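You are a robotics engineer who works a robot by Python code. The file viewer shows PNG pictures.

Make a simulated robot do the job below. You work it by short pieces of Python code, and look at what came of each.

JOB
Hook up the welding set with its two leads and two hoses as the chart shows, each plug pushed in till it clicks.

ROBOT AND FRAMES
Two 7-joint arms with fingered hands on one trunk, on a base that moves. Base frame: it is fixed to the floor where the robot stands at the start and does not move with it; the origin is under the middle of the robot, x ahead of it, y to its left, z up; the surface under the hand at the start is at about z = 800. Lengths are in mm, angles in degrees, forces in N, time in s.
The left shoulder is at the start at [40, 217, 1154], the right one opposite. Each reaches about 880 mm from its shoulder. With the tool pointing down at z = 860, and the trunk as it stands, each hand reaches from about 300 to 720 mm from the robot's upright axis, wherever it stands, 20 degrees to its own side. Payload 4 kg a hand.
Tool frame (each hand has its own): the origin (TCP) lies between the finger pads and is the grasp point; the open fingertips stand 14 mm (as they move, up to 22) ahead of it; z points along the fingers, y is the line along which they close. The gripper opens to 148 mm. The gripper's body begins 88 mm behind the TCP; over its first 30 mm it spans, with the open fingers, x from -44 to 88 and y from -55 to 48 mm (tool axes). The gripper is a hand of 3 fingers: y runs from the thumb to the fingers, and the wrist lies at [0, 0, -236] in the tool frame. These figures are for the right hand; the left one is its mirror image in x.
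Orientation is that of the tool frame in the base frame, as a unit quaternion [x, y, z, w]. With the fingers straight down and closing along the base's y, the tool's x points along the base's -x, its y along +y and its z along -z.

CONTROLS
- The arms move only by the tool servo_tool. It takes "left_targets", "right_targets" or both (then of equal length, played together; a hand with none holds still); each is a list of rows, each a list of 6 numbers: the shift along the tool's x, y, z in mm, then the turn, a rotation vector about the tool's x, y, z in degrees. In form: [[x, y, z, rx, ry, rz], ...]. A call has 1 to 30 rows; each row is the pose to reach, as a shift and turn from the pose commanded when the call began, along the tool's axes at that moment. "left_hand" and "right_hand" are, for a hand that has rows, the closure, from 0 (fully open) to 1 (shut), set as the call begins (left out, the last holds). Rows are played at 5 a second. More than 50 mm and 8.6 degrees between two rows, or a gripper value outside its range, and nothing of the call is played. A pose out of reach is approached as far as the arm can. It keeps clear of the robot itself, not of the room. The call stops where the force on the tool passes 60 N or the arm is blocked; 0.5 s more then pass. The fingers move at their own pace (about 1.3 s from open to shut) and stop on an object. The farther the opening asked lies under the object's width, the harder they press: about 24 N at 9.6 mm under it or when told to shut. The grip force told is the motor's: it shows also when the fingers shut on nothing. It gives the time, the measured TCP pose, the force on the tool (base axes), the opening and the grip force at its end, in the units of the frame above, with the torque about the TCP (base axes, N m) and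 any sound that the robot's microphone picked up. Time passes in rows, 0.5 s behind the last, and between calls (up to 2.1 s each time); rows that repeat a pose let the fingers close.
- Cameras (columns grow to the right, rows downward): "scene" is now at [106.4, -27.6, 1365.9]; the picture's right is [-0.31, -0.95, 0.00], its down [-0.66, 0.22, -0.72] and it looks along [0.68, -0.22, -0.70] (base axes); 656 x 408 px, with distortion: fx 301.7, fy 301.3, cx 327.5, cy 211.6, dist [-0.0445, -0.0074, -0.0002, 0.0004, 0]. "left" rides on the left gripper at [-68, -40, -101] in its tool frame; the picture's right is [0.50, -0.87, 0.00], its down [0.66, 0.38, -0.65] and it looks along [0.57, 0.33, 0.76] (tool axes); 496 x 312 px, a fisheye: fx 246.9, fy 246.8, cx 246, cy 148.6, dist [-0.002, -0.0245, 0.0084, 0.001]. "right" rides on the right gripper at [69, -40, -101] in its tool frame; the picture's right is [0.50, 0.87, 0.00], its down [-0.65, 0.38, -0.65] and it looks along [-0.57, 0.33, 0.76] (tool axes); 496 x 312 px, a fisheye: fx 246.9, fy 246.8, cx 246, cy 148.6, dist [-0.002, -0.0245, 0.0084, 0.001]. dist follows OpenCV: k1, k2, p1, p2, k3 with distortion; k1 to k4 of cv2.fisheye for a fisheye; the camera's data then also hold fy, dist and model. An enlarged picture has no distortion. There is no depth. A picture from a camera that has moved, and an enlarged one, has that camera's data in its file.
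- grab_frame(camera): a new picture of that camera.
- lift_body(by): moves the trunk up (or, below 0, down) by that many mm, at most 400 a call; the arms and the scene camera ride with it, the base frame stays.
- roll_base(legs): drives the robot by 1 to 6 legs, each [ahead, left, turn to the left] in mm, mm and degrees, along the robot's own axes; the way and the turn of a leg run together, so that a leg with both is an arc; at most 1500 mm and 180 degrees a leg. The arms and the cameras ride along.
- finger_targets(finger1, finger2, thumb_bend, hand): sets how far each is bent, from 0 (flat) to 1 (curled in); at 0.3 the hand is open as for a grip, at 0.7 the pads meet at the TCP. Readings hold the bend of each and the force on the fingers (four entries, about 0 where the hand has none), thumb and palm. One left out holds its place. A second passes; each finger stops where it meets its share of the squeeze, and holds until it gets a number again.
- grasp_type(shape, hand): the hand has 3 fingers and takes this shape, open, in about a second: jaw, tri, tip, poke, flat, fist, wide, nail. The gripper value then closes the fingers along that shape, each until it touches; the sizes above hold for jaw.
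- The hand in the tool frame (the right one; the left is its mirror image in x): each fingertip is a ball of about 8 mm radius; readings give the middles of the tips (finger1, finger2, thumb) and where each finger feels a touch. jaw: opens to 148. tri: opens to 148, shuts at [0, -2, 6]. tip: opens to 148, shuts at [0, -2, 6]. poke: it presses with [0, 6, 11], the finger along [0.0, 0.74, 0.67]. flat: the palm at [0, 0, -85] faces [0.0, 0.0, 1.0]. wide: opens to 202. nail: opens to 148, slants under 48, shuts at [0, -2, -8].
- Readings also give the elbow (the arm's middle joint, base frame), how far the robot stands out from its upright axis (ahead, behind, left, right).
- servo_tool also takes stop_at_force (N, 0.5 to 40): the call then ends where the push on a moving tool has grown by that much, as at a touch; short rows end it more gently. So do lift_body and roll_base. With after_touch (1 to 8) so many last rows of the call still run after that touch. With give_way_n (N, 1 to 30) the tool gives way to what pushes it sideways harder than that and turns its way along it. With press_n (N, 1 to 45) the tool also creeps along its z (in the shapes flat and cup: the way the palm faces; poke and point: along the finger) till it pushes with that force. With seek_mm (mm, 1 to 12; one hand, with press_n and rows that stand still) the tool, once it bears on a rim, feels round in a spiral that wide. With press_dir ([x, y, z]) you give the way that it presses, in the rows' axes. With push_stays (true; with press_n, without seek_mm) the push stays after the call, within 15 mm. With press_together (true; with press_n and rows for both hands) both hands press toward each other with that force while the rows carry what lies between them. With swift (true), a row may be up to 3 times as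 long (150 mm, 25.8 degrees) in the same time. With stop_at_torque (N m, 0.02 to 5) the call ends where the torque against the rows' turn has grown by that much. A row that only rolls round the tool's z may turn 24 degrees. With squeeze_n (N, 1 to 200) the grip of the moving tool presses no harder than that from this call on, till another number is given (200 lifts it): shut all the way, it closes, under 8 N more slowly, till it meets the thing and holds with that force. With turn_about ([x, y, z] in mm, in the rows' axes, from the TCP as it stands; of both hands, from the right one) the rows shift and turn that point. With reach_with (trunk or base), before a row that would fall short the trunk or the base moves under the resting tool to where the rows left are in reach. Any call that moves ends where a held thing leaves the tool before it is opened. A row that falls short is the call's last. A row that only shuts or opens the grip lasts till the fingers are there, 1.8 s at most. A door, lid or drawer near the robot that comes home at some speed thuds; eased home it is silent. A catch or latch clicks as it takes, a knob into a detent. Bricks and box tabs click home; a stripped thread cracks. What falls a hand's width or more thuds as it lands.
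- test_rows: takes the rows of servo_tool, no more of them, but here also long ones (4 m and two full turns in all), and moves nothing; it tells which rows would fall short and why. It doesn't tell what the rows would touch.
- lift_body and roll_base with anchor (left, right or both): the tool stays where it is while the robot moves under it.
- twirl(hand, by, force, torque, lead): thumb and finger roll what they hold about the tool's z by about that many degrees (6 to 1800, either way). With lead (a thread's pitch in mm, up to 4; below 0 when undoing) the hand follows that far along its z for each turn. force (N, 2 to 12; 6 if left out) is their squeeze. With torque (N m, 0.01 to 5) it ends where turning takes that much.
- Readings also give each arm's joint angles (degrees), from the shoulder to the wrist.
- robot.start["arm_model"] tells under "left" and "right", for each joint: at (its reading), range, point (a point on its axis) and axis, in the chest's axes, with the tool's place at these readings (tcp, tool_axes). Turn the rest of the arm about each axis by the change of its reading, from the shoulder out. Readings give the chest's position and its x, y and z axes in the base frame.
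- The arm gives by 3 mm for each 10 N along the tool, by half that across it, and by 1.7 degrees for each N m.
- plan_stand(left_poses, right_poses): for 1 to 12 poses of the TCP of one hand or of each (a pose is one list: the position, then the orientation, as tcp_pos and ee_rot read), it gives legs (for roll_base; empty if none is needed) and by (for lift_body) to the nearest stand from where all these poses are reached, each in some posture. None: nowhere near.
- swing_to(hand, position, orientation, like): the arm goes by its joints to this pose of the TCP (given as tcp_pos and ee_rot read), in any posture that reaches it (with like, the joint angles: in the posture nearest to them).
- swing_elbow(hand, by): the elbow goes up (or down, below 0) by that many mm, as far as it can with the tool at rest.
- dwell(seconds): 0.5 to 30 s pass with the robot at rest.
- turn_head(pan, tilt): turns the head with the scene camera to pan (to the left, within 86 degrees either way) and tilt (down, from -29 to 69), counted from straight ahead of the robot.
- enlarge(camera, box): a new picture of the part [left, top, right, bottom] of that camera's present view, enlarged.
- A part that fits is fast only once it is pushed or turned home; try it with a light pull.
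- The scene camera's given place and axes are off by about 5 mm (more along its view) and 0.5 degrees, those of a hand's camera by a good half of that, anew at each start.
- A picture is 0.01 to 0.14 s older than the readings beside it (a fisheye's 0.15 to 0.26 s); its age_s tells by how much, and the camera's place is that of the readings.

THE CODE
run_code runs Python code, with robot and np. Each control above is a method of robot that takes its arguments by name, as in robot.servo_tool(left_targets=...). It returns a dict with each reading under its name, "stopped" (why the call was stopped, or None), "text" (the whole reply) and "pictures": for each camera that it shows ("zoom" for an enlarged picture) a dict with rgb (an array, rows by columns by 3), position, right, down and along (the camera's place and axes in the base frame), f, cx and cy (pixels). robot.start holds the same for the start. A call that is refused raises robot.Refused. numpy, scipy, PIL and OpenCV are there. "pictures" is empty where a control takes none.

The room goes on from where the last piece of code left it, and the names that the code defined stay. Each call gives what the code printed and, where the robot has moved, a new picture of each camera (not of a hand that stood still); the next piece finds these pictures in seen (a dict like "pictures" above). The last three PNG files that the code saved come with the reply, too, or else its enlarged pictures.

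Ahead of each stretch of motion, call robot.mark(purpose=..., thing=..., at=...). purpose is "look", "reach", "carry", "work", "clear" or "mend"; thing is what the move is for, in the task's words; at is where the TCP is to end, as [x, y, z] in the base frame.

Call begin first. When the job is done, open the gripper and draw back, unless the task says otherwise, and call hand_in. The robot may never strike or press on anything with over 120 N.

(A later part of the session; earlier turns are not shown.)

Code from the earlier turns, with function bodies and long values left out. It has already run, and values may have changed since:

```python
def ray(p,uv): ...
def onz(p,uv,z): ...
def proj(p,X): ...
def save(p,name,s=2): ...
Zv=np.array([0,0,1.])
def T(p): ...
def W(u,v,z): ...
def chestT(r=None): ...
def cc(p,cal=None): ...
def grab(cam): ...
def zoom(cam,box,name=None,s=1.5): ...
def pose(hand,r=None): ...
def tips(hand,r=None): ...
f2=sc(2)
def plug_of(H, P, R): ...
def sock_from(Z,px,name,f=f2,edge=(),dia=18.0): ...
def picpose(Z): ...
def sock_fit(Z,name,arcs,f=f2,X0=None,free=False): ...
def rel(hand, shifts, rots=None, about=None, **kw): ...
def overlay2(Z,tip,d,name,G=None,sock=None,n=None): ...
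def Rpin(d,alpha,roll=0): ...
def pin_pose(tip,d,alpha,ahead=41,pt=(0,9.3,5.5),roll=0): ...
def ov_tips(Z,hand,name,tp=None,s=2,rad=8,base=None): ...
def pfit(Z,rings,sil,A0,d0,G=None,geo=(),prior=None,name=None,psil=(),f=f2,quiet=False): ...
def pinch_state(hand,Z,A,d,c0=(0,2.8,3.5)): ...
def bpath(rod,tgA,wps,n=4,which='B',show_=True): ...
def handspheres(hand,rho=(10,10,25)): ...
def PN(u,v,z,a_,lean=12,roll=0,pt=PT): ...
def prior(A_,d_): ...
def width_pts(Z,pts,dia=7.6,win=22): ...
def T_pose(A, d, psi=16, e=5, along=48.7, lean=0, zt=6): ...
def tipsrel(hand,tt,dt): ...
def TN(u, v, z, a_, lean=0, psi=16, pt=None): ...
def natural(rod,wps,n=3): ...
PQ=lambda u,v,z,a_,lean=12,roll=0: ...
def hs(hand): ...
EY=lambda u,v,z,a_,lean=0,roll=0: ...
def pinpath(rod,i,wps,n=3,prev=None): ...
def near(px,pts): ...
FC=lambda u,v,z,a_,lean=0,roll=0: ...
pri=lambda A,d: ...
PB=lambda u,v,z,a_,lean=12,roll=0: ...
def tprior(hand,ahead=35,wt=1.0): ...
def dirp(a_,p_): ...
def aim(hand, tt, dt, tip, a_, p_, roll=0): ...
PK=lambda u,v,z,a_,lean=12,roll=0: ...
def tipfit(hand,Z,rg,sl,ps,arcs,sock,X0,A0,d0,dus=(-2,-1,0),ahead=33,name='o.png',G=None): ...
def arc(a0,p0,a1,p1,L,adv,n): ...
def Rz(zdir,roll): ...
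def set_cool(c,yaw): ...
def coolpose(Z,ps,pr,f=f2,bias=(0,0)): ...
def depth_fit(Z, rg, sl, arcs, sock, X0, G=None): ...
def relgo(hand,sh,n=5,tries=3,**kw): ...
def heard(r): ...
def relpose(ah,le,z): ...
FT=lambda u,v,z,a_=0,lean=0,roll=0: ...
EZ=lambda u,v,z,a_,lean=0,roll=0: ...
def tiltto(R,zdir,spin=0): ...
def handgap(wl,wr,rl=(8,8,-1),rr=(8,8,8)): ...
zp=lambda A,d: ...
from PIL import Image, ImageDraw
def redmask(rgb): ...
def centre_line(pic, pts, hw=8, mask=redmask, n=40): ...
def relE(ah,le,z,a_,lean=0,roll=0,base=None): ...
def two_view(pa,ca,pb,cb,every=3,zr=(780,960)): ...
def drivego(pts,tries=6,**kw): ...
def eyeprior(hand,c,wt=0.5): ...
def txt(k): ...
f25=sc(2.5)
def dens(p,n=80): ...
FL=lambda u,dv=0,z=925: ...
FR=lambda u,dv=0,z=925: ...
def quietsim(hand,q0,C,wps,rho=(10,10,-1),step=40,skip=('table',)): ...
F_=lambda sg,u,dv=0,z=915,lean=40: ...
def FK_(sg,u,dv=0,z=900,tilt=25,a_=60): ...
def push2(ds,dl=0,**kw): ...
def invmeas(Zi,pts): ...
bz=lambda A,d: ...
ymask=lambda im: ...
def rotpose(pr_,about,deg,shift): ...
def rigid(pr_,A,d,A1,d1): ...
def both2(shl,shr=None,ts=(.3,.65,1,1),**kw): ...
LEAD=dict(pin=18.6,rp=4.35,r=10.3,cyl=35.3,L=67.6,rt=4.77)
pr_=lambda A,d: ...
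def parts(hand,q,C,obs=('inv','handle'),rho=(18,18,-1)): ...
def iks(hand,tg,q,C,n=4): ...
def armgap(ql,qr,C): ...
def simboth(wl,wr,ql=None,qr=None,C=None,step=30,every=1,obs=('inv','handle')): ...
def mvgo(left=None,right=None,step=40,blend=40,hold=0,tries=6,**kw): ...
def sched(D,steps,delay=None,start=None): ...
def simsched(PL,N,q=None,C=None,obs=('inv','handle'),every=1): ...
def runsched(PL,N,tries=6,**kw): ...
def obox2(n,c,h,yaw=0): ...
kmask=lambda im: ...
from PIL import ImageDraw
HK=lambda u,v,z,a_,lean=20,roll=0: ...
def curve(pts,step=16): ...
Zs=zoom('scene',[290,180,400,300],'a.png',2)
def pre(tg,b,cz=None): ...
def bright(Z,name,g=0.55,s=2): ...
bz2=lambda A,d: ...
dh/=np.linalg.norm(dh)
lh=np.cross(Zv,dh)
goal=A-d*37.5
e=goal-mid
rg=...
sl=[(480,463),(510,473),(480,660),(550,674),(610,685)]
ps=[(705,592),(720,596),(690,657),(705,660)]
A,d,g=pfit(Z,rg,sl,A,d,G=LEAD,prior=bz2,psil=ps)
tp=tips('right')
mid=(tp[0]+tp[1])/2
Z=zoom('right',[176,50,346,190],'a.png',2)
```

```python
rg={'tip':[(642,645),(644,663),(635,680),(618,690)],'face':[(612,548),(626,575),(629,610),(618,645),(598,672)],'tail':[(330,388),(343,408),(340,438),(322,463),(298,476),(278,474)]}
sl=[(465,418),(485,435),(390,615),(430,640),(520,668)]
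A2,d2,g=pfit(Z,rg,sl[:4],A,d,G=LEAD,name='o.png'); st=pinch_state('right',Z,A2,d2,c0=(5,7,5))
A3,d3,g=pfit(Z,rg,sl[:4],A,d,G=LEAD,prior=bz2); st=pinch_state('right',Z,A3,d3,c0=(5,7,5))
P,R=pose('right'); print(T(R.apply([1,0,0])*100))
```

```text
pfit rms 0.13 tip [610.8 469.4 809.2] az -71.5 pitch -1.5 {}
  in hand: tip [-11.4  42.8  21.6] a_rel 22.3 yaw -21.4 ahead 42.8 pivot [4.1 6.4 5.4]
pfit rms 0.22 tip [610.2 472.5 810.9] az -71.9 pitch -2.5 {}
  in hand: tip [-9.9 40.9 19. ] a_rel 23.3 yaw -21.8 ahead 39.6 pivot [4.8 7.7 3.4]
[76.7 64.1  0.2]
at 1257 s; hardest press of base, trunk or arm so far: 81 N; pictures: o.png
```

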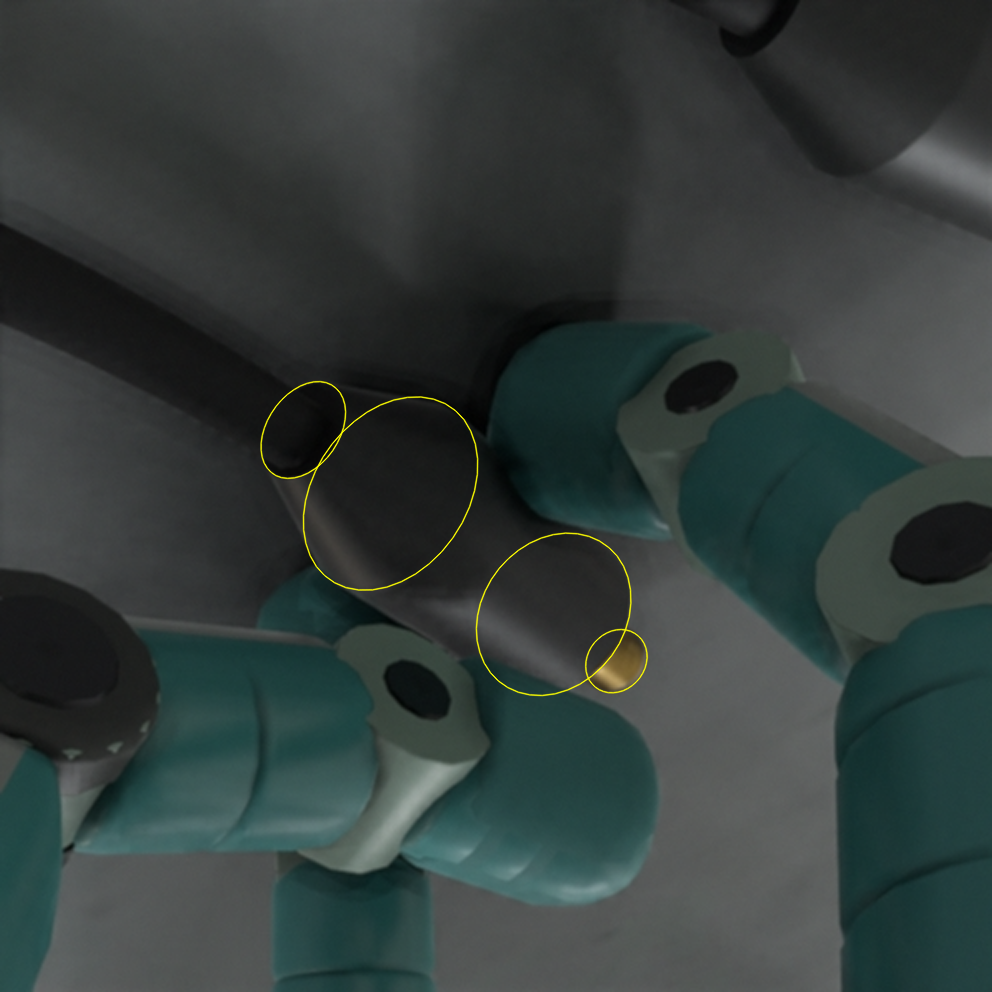

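```python
r=rel('right',[Zv*1.5,Zv*2.8,Zv*2.8])
last=robot.finger_targets(finger1=0.76,finger2=0.76,hand='right'); hs('right'); print([T(t) for t in tips('right')])
Z=zoom('right',[176,50,346,190],'a.png',2); bright(Z,'a.png')
```

```text
moved [-0.1  0.5  2.4] | None | heard None | F [-0.3  0.3  0.9]
   right bend [0.61, 0.69, 0.93] ff [6.3, 4.4, 0.0, 0.0, 0.1] tips [[22.0, 9.2, 8.2], [-11.0, 5.1, 3.4], [-0.3, 23.3, -24.2]] touch [[17.7, 7.7, 9.0], [-3.5, 6.4, 4.7], None] force [-0.3  0.3  0.9] tq [ 50.2 -26.1 -60. ]
   right bend [0.61, 0.71, 0.93] ff [9.9, 7.3, 0.0, 0.0, 0.0] tips [[20.9, 9.2, 9.2], [-9.5, 1.0, 3.5], [-0.3, 23.3, -24.2]] touch [[18.0, 7.0, 10.2], [-4.1, 3.7, 4.2], None] force [ 0.1 -0.5  1.4] tq [-16.6 -47.2  30. ]
[array([611.4, 518.9, 810.8]), array([581.8, 506.9, 813. ]), array([595.2, 505.1, 847.1])]
at 1258 s; hardest press of base, trunk or arm so far: 81 N; pictures: scene, a.png
```

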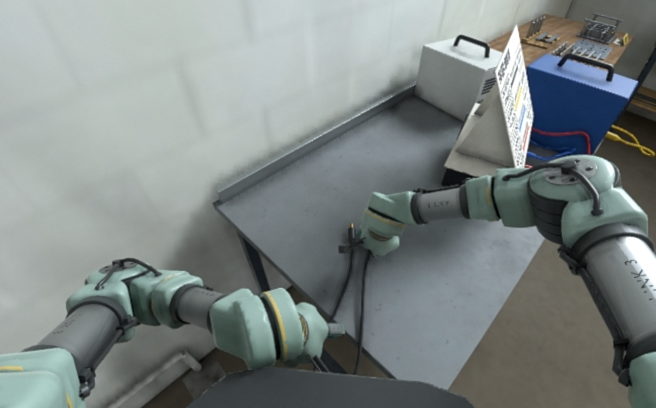

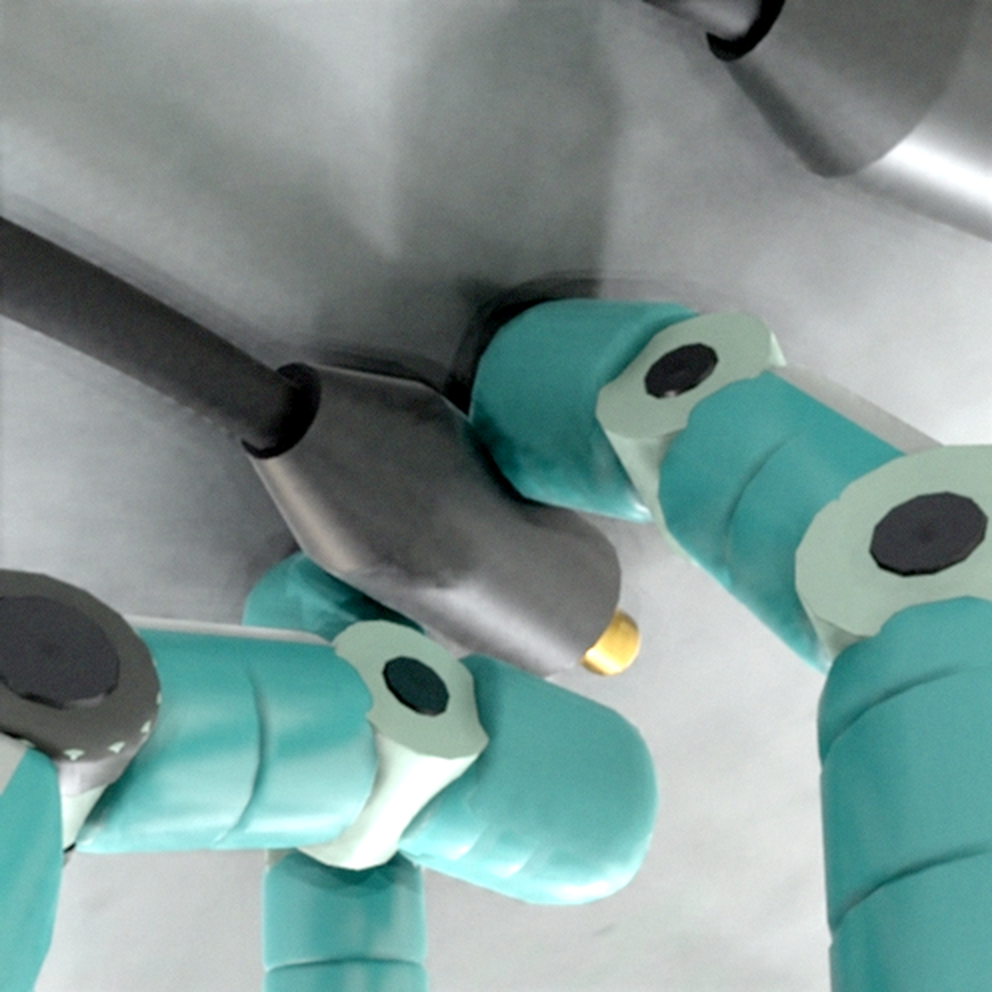

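```python
robot.mark(purpose='mend',thing='black lead plug (grip anew)',at=[float(x) for x in pose('right')[0]])
last=robot.finger_targets(finger1=0.59,finger2=0.59,hand='right'); hs('right'); print([T(t) for t in tips('right')])
Z=zoom('right',[176,50,346,190],'a.png',2); bright(Z,'a.png')
```

```text
right bend [0.59, 0.59, 0.93] ff [0.0, 0.0, 0.0, 0.0, 0.0] tips [[24.8, 14.3, 6.7], [-25.2, 14.9, 6.1], [-0.3, 23.3, -24.2]] touch None force [-0.1 -0.1  0.1] tq [ 12.  -38.1 -10. ]
[array([616.4, 518.5, 814.3]), array([578.2, 486.2, 815.2]), array([594.9, 505.1, 846.4])]
at 1260 s; hardest press of base, trunk or arm so far: 81 N; pictures: scene, a.png
```

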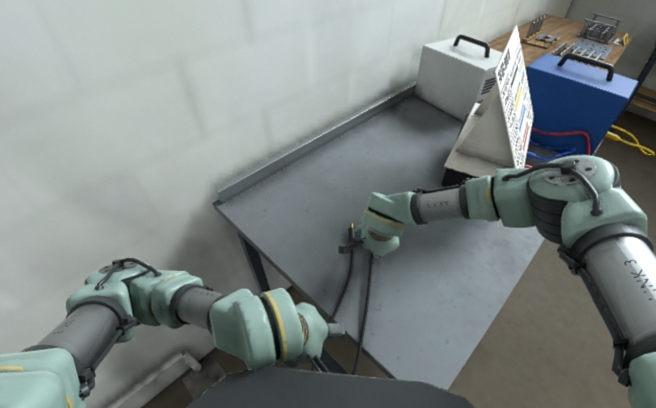

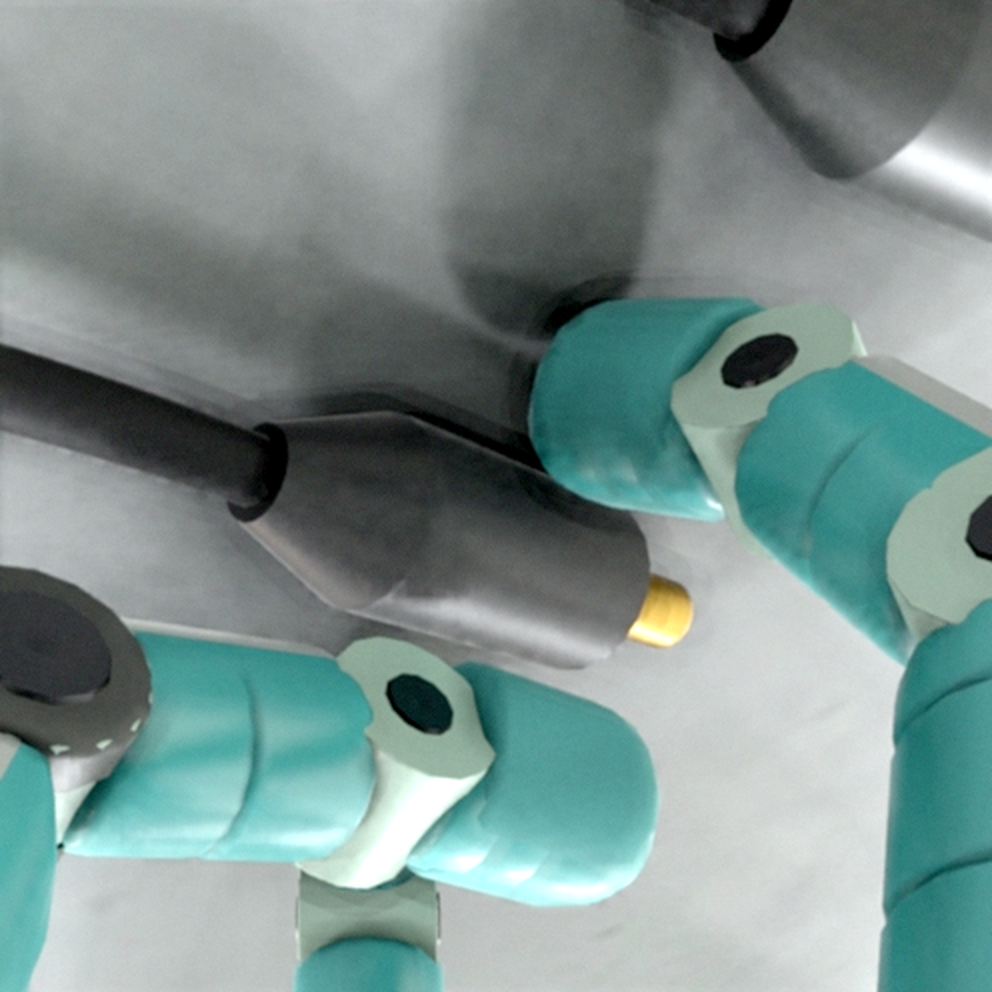

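```python
rg={'tip':[(690,598),(692,617),(685,637),(672,646)],'face':[(640,525),(649,555),(646,590),(630,632),(608,658),(585,668)],'cone':[(432,500),(422,555),(402,585),(370,606)],'tail':[(281,432),(287,458),(280,490),(265,513),(248,521)]}
sl=[(430,423),(480,445),(520,462),(400,622),(470,646),(550,664)]; ps=[(660,576),(675,581),(640,641),(655,645)]
A,d,g=pfit(Z,rg,sl,A,d,G=LEAD,prior=bz2,psil=ps); Af,df,g=pfit(Z,rg,sl,A,d,G=LEAD,psil=ps)
dh=np.array([d[0],d[1],0]); dh/=np.linalg.norm(dh); lh=np.cross(Zv,dh)
P,R=pose('right'); mid=P+R.apply([0,7,5.5]); print('closed mid',T(mid),'lateral',(mid-A)@lh,(mid-Af)@lh,'behind',(A-mid)@dh,(Af-mid)@dh,'axis z',(A-d*41)[2],(Af-df*41)[2])
```

```text
pfit rms 0.26 tip [618.5 477.8 810.9] az -59.1 pitch -2.5 {}
pfit rms 0.19 tip [619.2 474.9 809.3] az -58.4 pitch -1.4 {}
closed mid [592.7 508.1 812.7] lateral -6.521790130656008 -5.616036438174579 behind 39.298880078864904 42.13036282569179 axis z 812.6477891766826 810.2988378393907
at 1260 s; hardest press of base, trunk or arm so far: 81 N; pictures: none, as the robot has not moved
```

```python
e=lh*6.2-Zv*1.0-dh*0.7
r=rel('right',[e*0.5,e,e,e],rots=[Zv*-3,Zv*-6,Zv*-6,Zv*-6],about=mid)
P,R=pose('right'); mid=P+R.apply([0,7,5.5]); print('closed mid',T(mid),'lateral',(mid-A)@lh,'behind',(A-mid)@dh,[T(t) for t in tips('right')],T(R.apply([100,0,0])))
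```

```text
moved [ 7.4  4.7 -2.1] | None | heard None | F [ 0.1  0.1 -0.3]
   right bend [0.59, 0.59, 0.92] ff [0.0, 0.0, 0.0, 0.0, 0.1] tips [[24.8, 14.3, 6.7], [-25.2, 14.9, 6.1], [-0.3, 23.3, -24.2]] touch None force [0.5 0.2 0. ] tq [-18.6  25.6  10. ]
closed mid [599.4 512.3 810.6] lateral 1.3727856970461756 behind 39.46683985957096 [array([624. , 520.1, 812.2]), array([582.6, 492.1, 813.1]), array([601.3, 509.1, 844.3])] [83.1 55.6 -0.3]
at 1261 s; hardest press of base, trunk or arm so far: 81 N; pictures: scene, right
```

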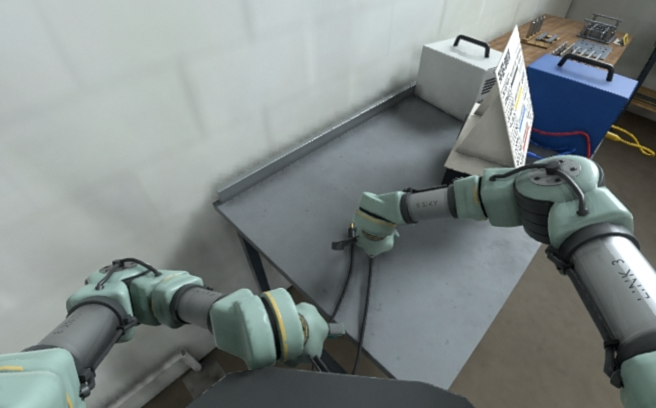

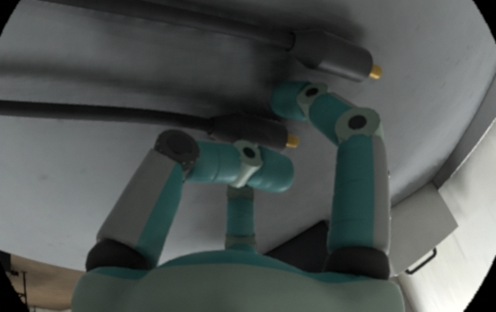

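```python
last=robot.finger_targets(finger1=0.645,finger2=0.645,hand='right'); hs('right'); print([T(t) for t in tips('right')])
bd=last['right_bend']
if abs(bd[0]-bd[1])<=0.021:
    last=robot.finger_targets(finger1=0.76,finger2=0.76,hand='right'); hs('right'); print([T(t) for t in tips('right')])
Z=zoom('right',[176,50,346,190],'a.png',2); bright(Z,'a.png',0.75)
```

```text
right bend [0.64, 0.64, 0.92] ff [2.8, 2.8, 0.1, 0.0, 0.1] tips [[17.0, 8.1, 5.6], [-15.7, 9.7, 6.0], [-0.3, 23.3, -24.2]] touch [[10.3, 8.2, 5.5], [-10.0, 9.6, 5.5], None] force [-0.4 -1.  -0.7] tq [ 12.5  -6.5 -50. ]
[array([613.8, 520.6, 811.2]), array([587.5, 501.1, 811.5]), array([601. , 508.8, 844.6])]
   right bend [0.65, 0.66, 0.93] ff [9.5, 8.5, 0.1, 0.0, 0.0] tips [[16.9, 5.9, 5.9], [-15.2, 5.0, 4.6], [-0.3, 23.3, -24.2]] touch [[12.4, 5.0, 7.5], [-9.8, 4.7, 4.4], None] force [ 0.7 -0.7  1.8] tq [ -3.5 -22.1 -10. ]
[array([612.4, 522. , 811.2]), array([585. , 505.3, 812.1]), array([600.7, 508.8, 845.7])]
at 1263 s; hardest press of base, trunk or arm so far: 81 N; pictures: scene, a.png
```

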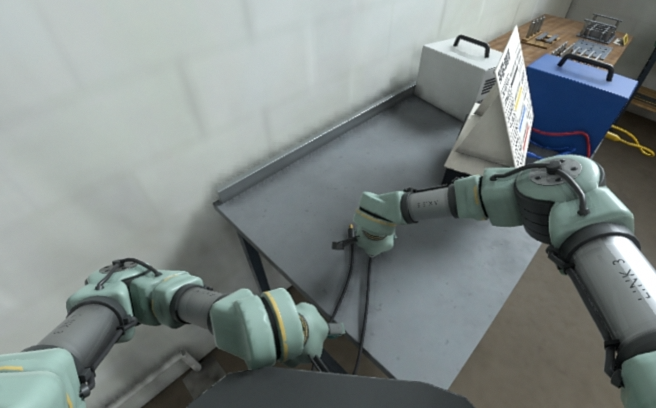

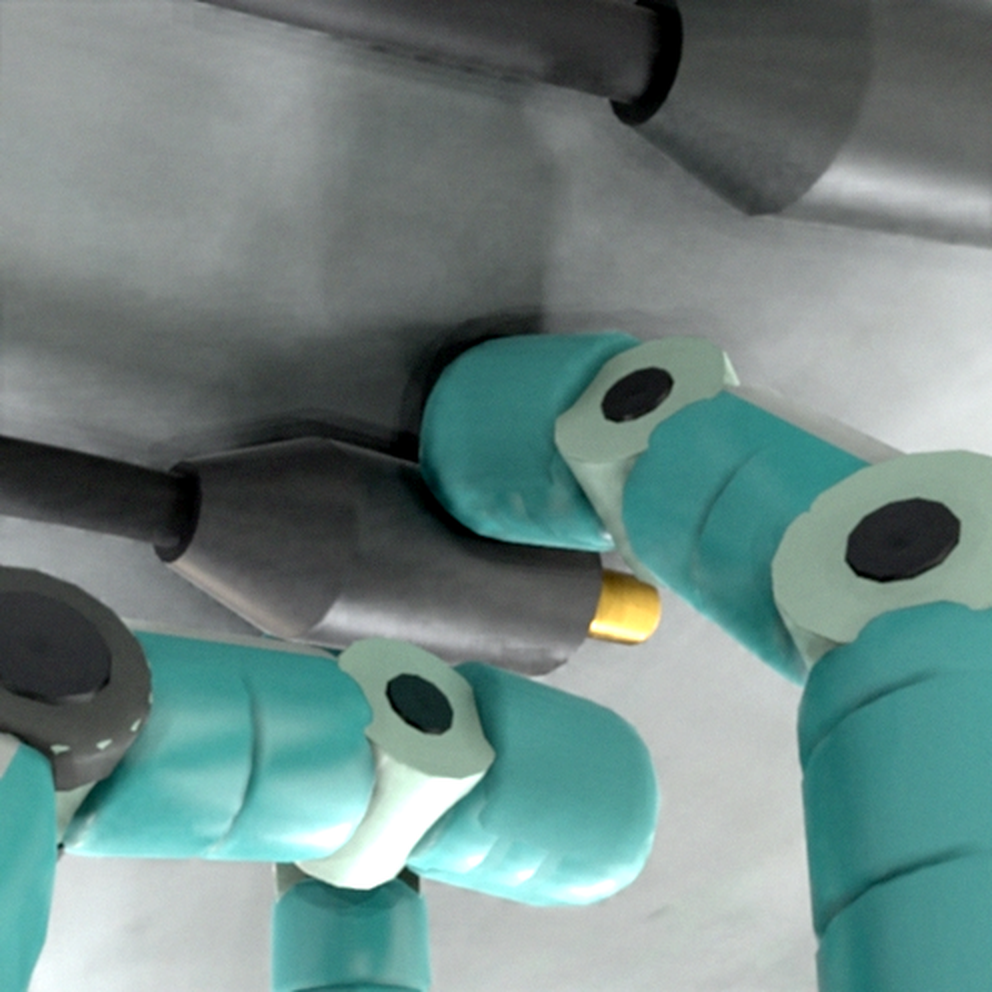

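```python
robot.mark(purpose='carry',thing='black lead plug',at=[float(x) for x in pose('right')[0]+Zv*15])
r=rel('right',[Zv*4,Zv*10,Zv*15,Zv*15])
last=robot.finger_targets(finger1=0.76,finger2=0.76,hand='right'); hs('right')
Z=zoom('right',[176,50,346,190],'a.png',2); bright(Z,'a.png',0.75)
Zl=grab('left'); save(Zl,'c.png',2.5)
S=grab('scene'); save(S,'b.png',2)
```

```text
moved [-0.1 -1.6 14. ] | None | heard None | F [ 0.3 -0.7 -0.5]
   right bend [0.65, 0.66, 0.92] ff [8.1, 8.1, 0.0, 0.1, 0.1] tips [[16.9, 5.9, 5.9], [-15.2, 5.0, 4.6], [-0.3, 23.3, -24.2]] touch [[10.4, 6.0, 5.9], [-10.8, 5.3, 4.4], None] force [ 0.3 -0.7 -0.5] tq [  9.5   3.  -20. ]
   right bend [0.66, 0.66, 0.93] ff [8.9, 8.9, 0.0, 0.0, 0.0] tips [[15.6, 4.4, 6.2], [-15.3, 3.8, 7.0], [-0.3, 23.3, -24.2]] touch [[11.2, 4.5, 5.2], [-10.7, 4.1, 6.9], None] force [-0.   0.8  0.1] tq [-15.6  16.1 -10. ]
at 1265 s; hardest press of base, trunk or arm so far: 81 N; pictures: scene, right, a.png, c.png, b.png
```

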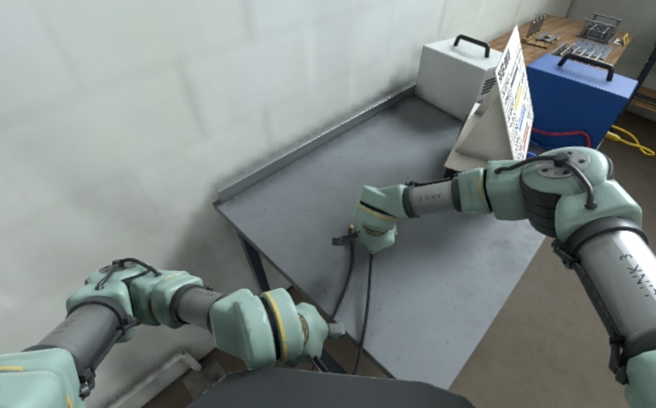

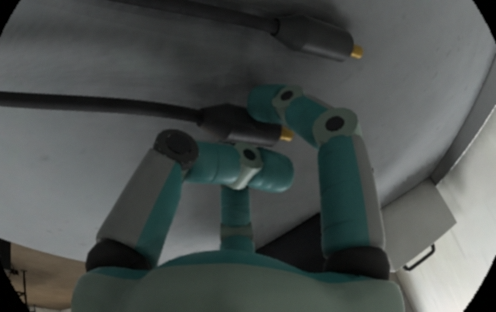

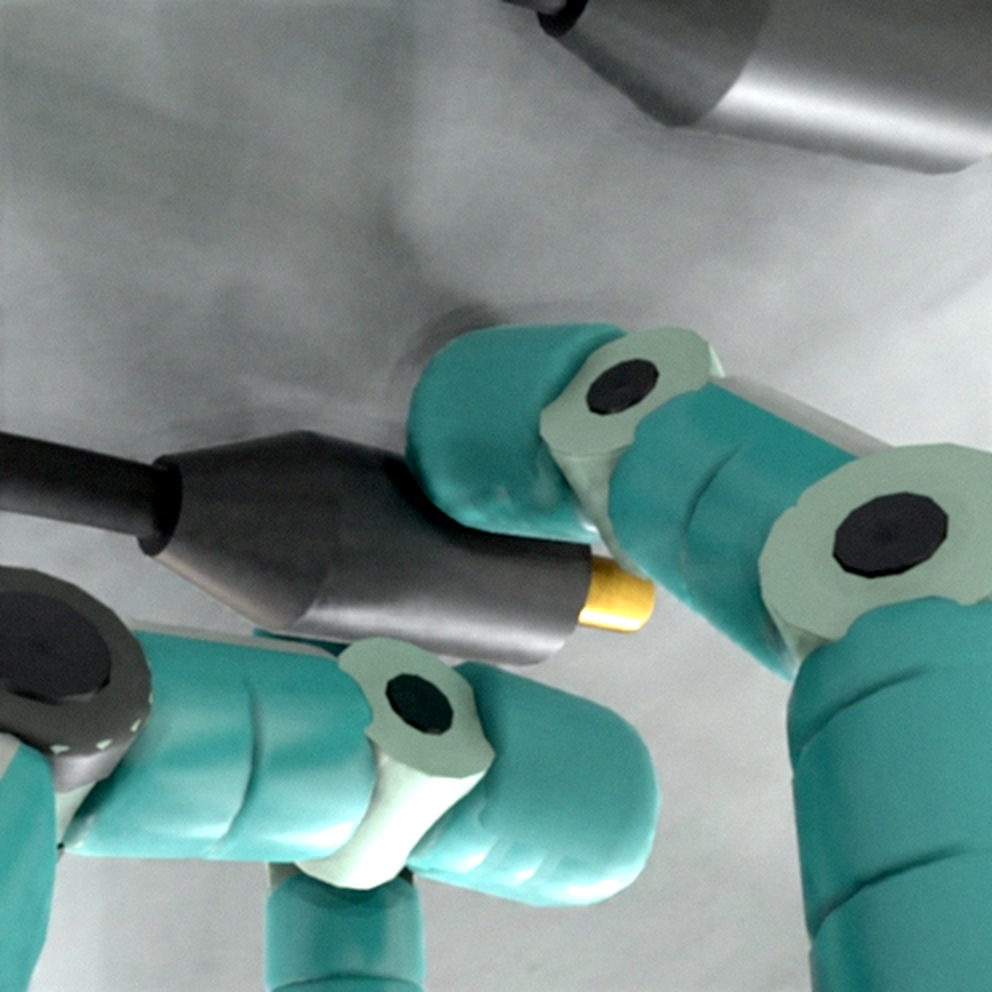

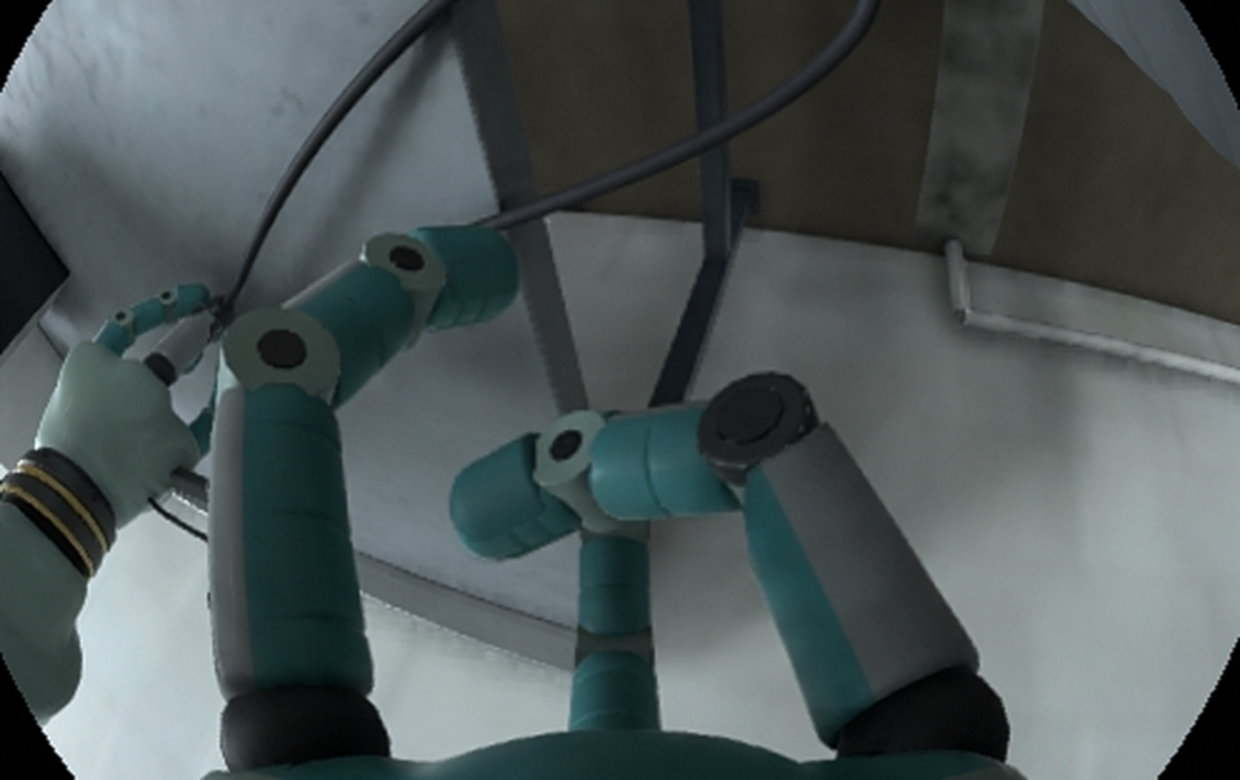

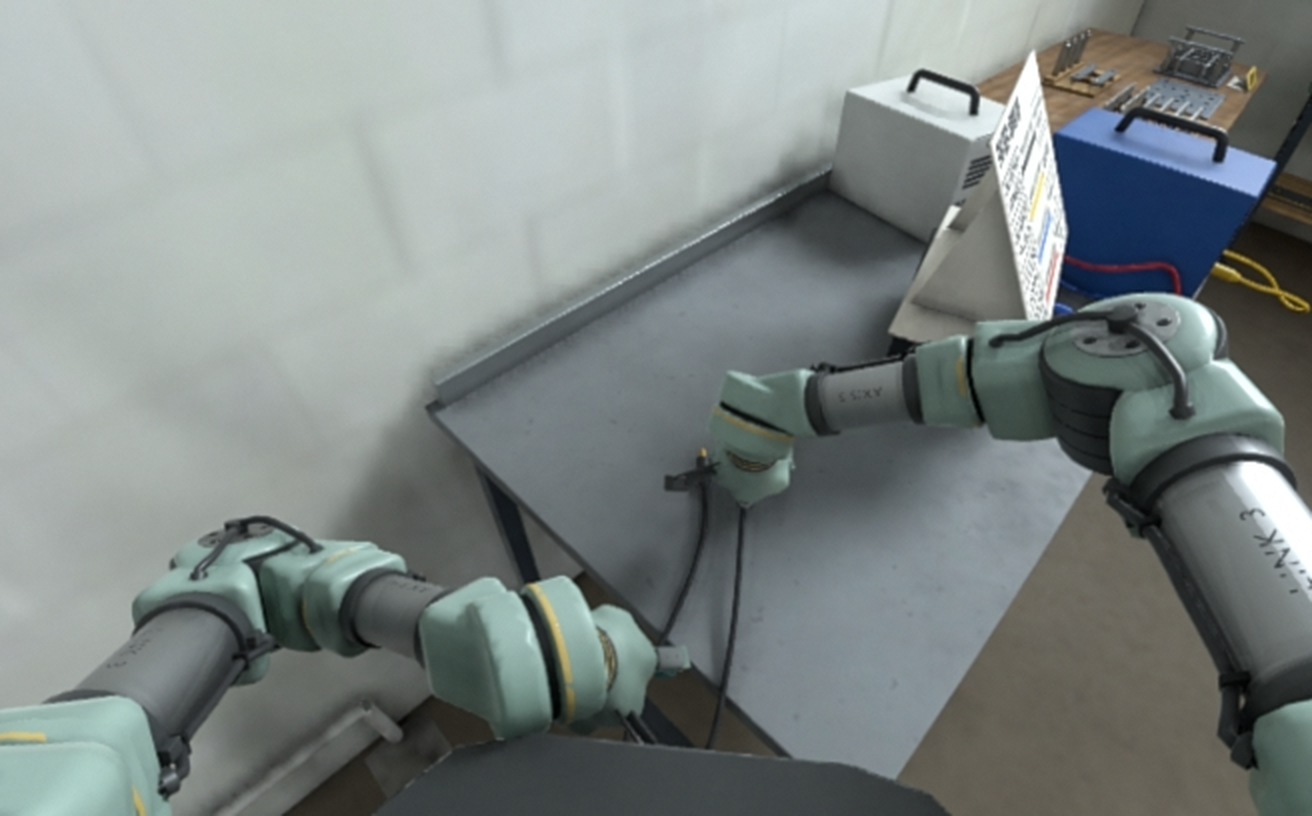

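```python
ca=np.array([f25(*p) for p in [(480,226),(520,213),(560,199),(600,184),(640,168),(680,151),(720,132),(756,113),(790,92),(820,70),(845,45)]])
cb=np.array([f2(*p) for p in [(658,400),(652,540),(648,610),(646,680),(650,750),(665,820),(690,880)]])
X=two_view(Zl,ca,Zs,cb,every=1,zr=(740,830)); print(X.round(1))
print([T(onz(cc(Zl),f25(*p),801.5)).round() for p in [(455,35),(497,210),(548,400)]])
print(T(pose('left')[0]))
```

```text
[[532.6 719.2 808. ]
 [522.8 740.3 811.5]
 [515.1 757.4 812.5]
 [507.9 772.5 813. ]
 [501.3 785.9 812.5]
 [494.2 798.6 813. ]
 [487.5 810.1 812. ]
 [480.2 820.2 813. ]
 [473.3 829.  812.5]
 [466.5 836.5 811.5]
 [459.2 842.5 810. ]]
[array([460., 725., 802.]), array([529., 724., 802.]), array([640., 723., 802.])]
[502.  803.6 883.4]
at 1265 s; hardest press of base, trunk or arm so far: 81 N; pictures: none, as the robot has not moved
```

```python
tg=EZ(503,782,805,-63,20)
print(quietsim('left',np.array(last['left_joint angles']),chestT(last),[EZ(503,784,850,-63,20),tg],rho=(26,26,-1),skip=()))
robot.mark(purpose='reach',thing='black lead (other leg)',at=[float(x) for x in tg[0]])
r=mvgo(left=[EZ(503,784,850,-63,20),tg],step=20,blend=15,hold=1); print([T(t) for t in tips('left')])
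Zl=zoom('left',[130,40,350,260],'a.png',2); bright(Zl,'a.png',0.75)
```

```text
(array([  39.1,   24.6,  -81.5,  127.9,   65.2, -123.1,  117.1]), 0, 10, (20, 'table', 'finger', 3))
t 1267.0 stopped: None | base [ 234. 1043.] -48.4 | L [504.2 782.7 799.9] F [-0.4 -0.2 -0.2] | R [593.7 517.  828.1] F [ 0.2 -0.2 -0.2]
left at [504.2 782.7 799.9] err [ 1.9 -0.8  1.9] deg 0.2 q [39.4, 24.7, -81.4, 129.0, 66.1, -124.5, 118.4]
[array([487.6, 755. , 799.8]), array([536.6, 780.6, 800.3]), array([511. , 770.5, 840.5])]
at 1267 s; hardest press of base, trunk or arm so far: 81 N; pictures: scene, left, a.png
```

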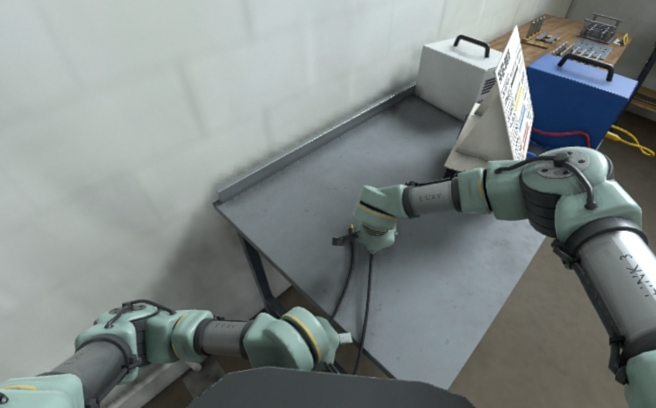

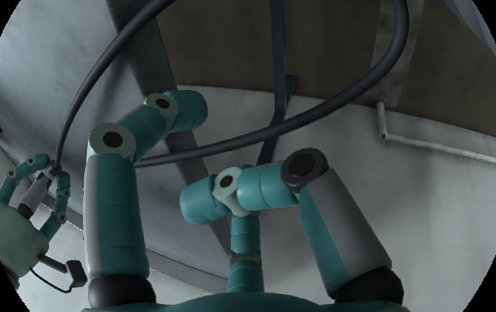

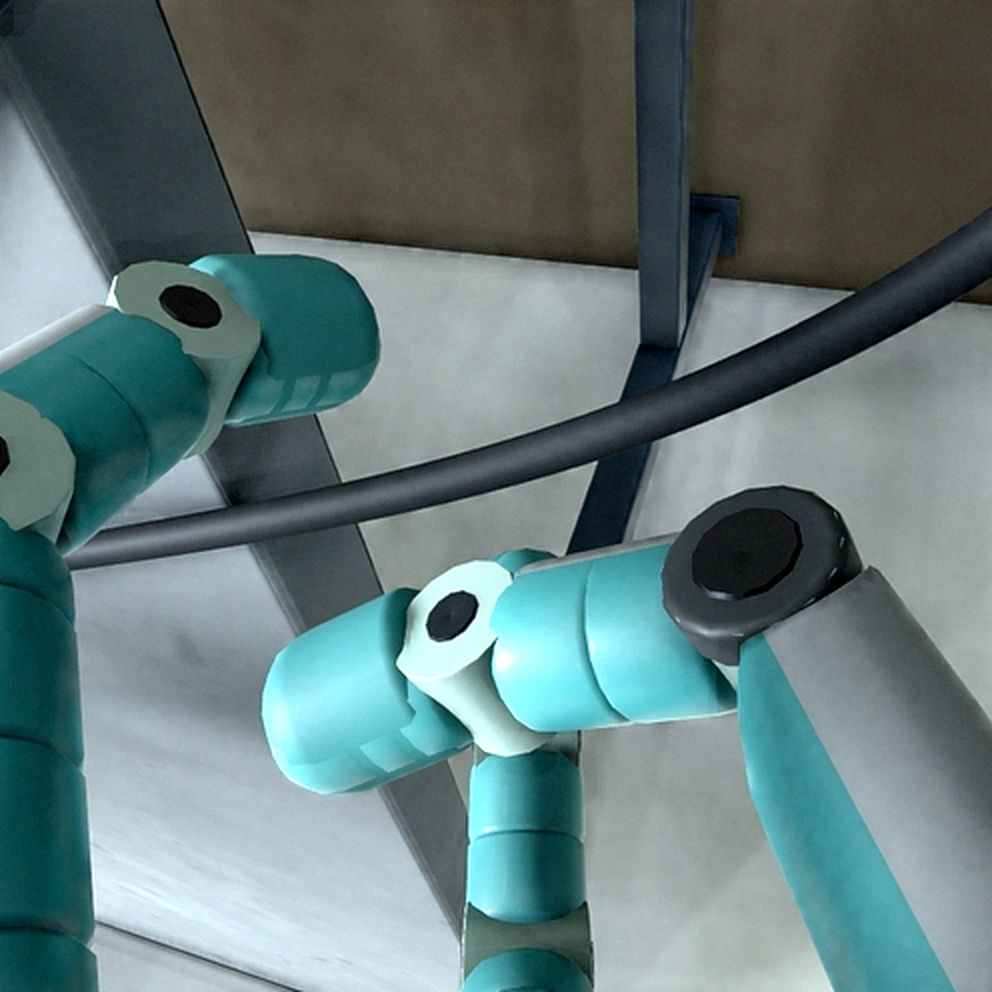

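```python
P,R=pose('left'); q=cc(Zl)
cl=[(100,547),(230,526),(330,507),(430,484),(530,456),(630,421),(730,381),(830,336),(930,280)]
th={ (430,484):47,(630,421):56,(830,336):66}
# old camera place: same orientation, old TCP
oc=np.array(q['position'])+(W(502,803.6,883.4)-P)
Xw=np.array([W(*x) for x in X]); rays=[(oc,(x-oc)/np.linalg.norm(x-oc)) for x in Xw]
c2=np.array([f2(*p) for p in cl]); out=[]
for o,v in rays:
    best=None
    for z in np.arange(770,830,.5):
        Y=o+v*(z-o[2])/v[2]; u_=proj(q,Y)[0]; seg=c2[1:]-c2[:-1]; t=np.clip(((u_-c2[:-1])*seg).sum(1)/(seg**2).sum(1),0,1); dd=np.linalg.norm(c2[:-1]+t[:,None]*seg-u_,axis=1).min()
        if best is None or dd<best[0]: best=(dd,Y)
    if best[0]<1.5: print(T(best[1]),R.inv().apply(best[1]-P).round(1))
for p,w in th.items(): print(p,'dist by width',7*Zl['f']/(w/2), 'tool',R.inv().apply(ray(q,f2(*p))[0]+ray(q,f2(*p))[1]*7*Zl['f']/(w/2)-P).round(1))
```

```text
[534.6 717.3 805.5] [-2.8 69.7 19.5]
[530.7 733.6 801. ] [ 1.2 52.8 18.2]
[525.7 749.4 797.5] [ 4.  36.2 15.8]
[520.5 764.3 794. ] [ 6.1 20.3 13.7]
[515.2 778.3 790. ] [ 7.8  5.1 12.4]
[510.3 791.5 785. ] [ 9.4 -9.8 12.3]
[504.3 804.4 780. ] [ 10.1 -24.9  12.1]
[498.  816.1 776. ] [  9.8 -38.7  11.3]
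[491.2 826.8 771. ] [  8.7 -52.3  11.6]
(430, 484) dist by width 141.04255319148936 tool [ 1.  18.9  6.5]
(630, 421) dist by width 118.375 tool [ -2.9 -15.1  -5.6]
(830, 336) dist by width 100.43939393939394 tool [-11.  -40.5 -18.3]
at 1267 s; hardest press of base, trunk or arm so far: 81 N; pictures: none, as the robot has not moved
```

```python
sh=R.apply([7.5,0,0])-Zv*21
r=rel('left',[sh*0.35,sh*0.75,sh,sh]); print([T(t) for t in tips('left')])
P2,R2=pose('left'); print(R2.inv().apply(W(515.2,778.3,790)-P2),R2.inv().apply(W(520.5,764.3,794)-P2))
Z2=zoom('left',[130,40,350,260],'a.png',2); bright(Z2,'a.png',0.75)
im=Image.open('a.png').convert('RGB'); dr=ImageDraw.Draw(im)
for x in proj(cc(Z2),np.array([W(525.7,749.4,797.5),W(520.5,764.3,794),W(515.2,778.3,790),W(510.3,791.5,785),W(504.3,804.4,780)]))*2+0.5: dr.ellipse([x[0]-3,x[1]-3,x[0]+3,x[1]+3],fill='red')
im.save('a.png')
```

```text
moved [  5.    3.8 -21.5] | None | heard None | F [ 0.1 -0.5  0.1]
   left bend [0.57, 0.57, 0.98] ff [0.0, 0.0, 0.0, 0.0, 0.1] tips [[-27.4, 16.0, 6.0], [27.9, 15.8, 5.3], [0.4, 27.1, -33.3]] touch None force [ 0.1 -0.5  0.1] tq [ 13.1  25.1 -20. ]
[array([492.6, 758.8, 778.3]), array([541.6, 784.4, 778.8]), array([516. , 774.3, 819. ])]
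[ 1.6 13.4 -7.4] [-0.1 28.8 -6.1]
at 1269 s; hardest press of base, trunk or arm so far: 81 N; pictures: scene, left, a.png
```

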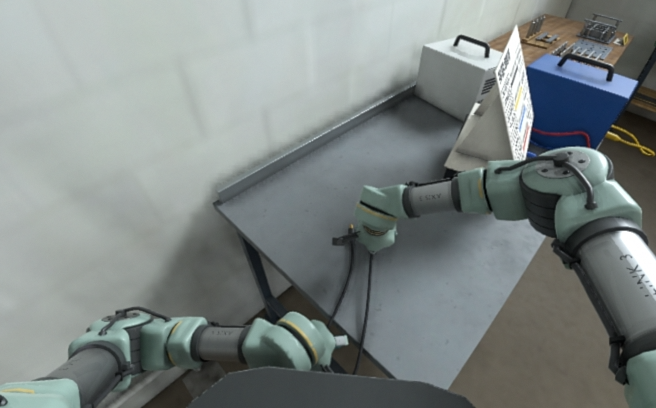

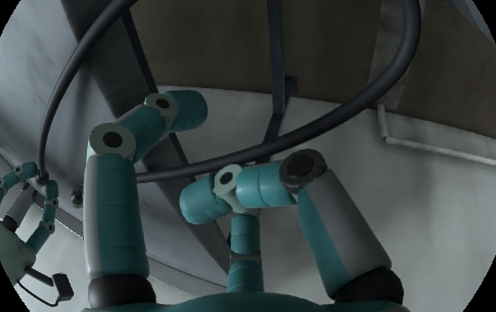

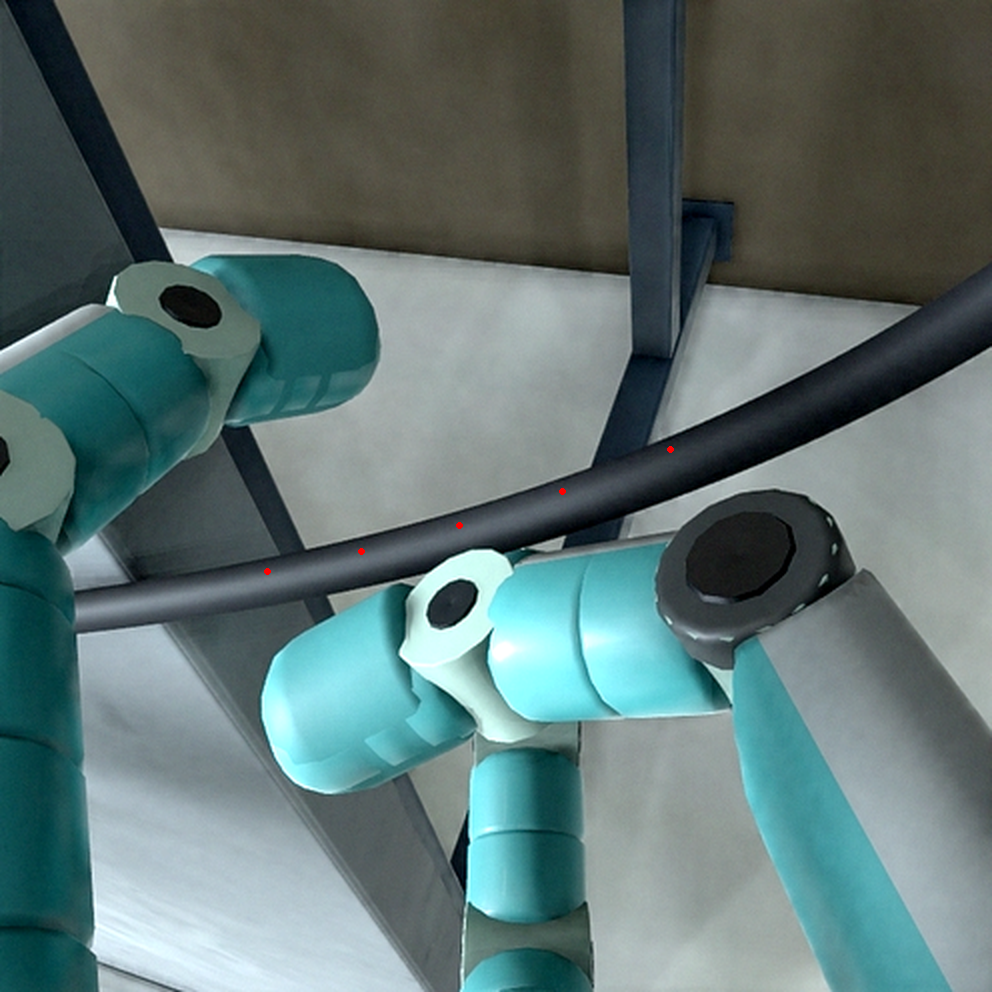

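```python
last=robot.finger_targets(finger1=0.73,finger2=0.73,hand='left'); hs('left')
Z2=zoom('left',[130,40,350,260],'a.png',2); bright(Z2,'a.png',0.75)
```

```text
left bend [0.71, 0.71, 1.0] ff [0.1, 0.1, 0.0, 0.0, 0.0] tips [[-6.0, 2.1, 3.9], [7.2, 1.6, 3.4], [0.0, 26.3, -33.2]] touch None force [ 0.2  0.4 -1.6] tq [16.1 15.6 10. ]
at 1270 s; hardest press of base, trunk or arm so far: 81 N; pictures: scene, left, a.png
```

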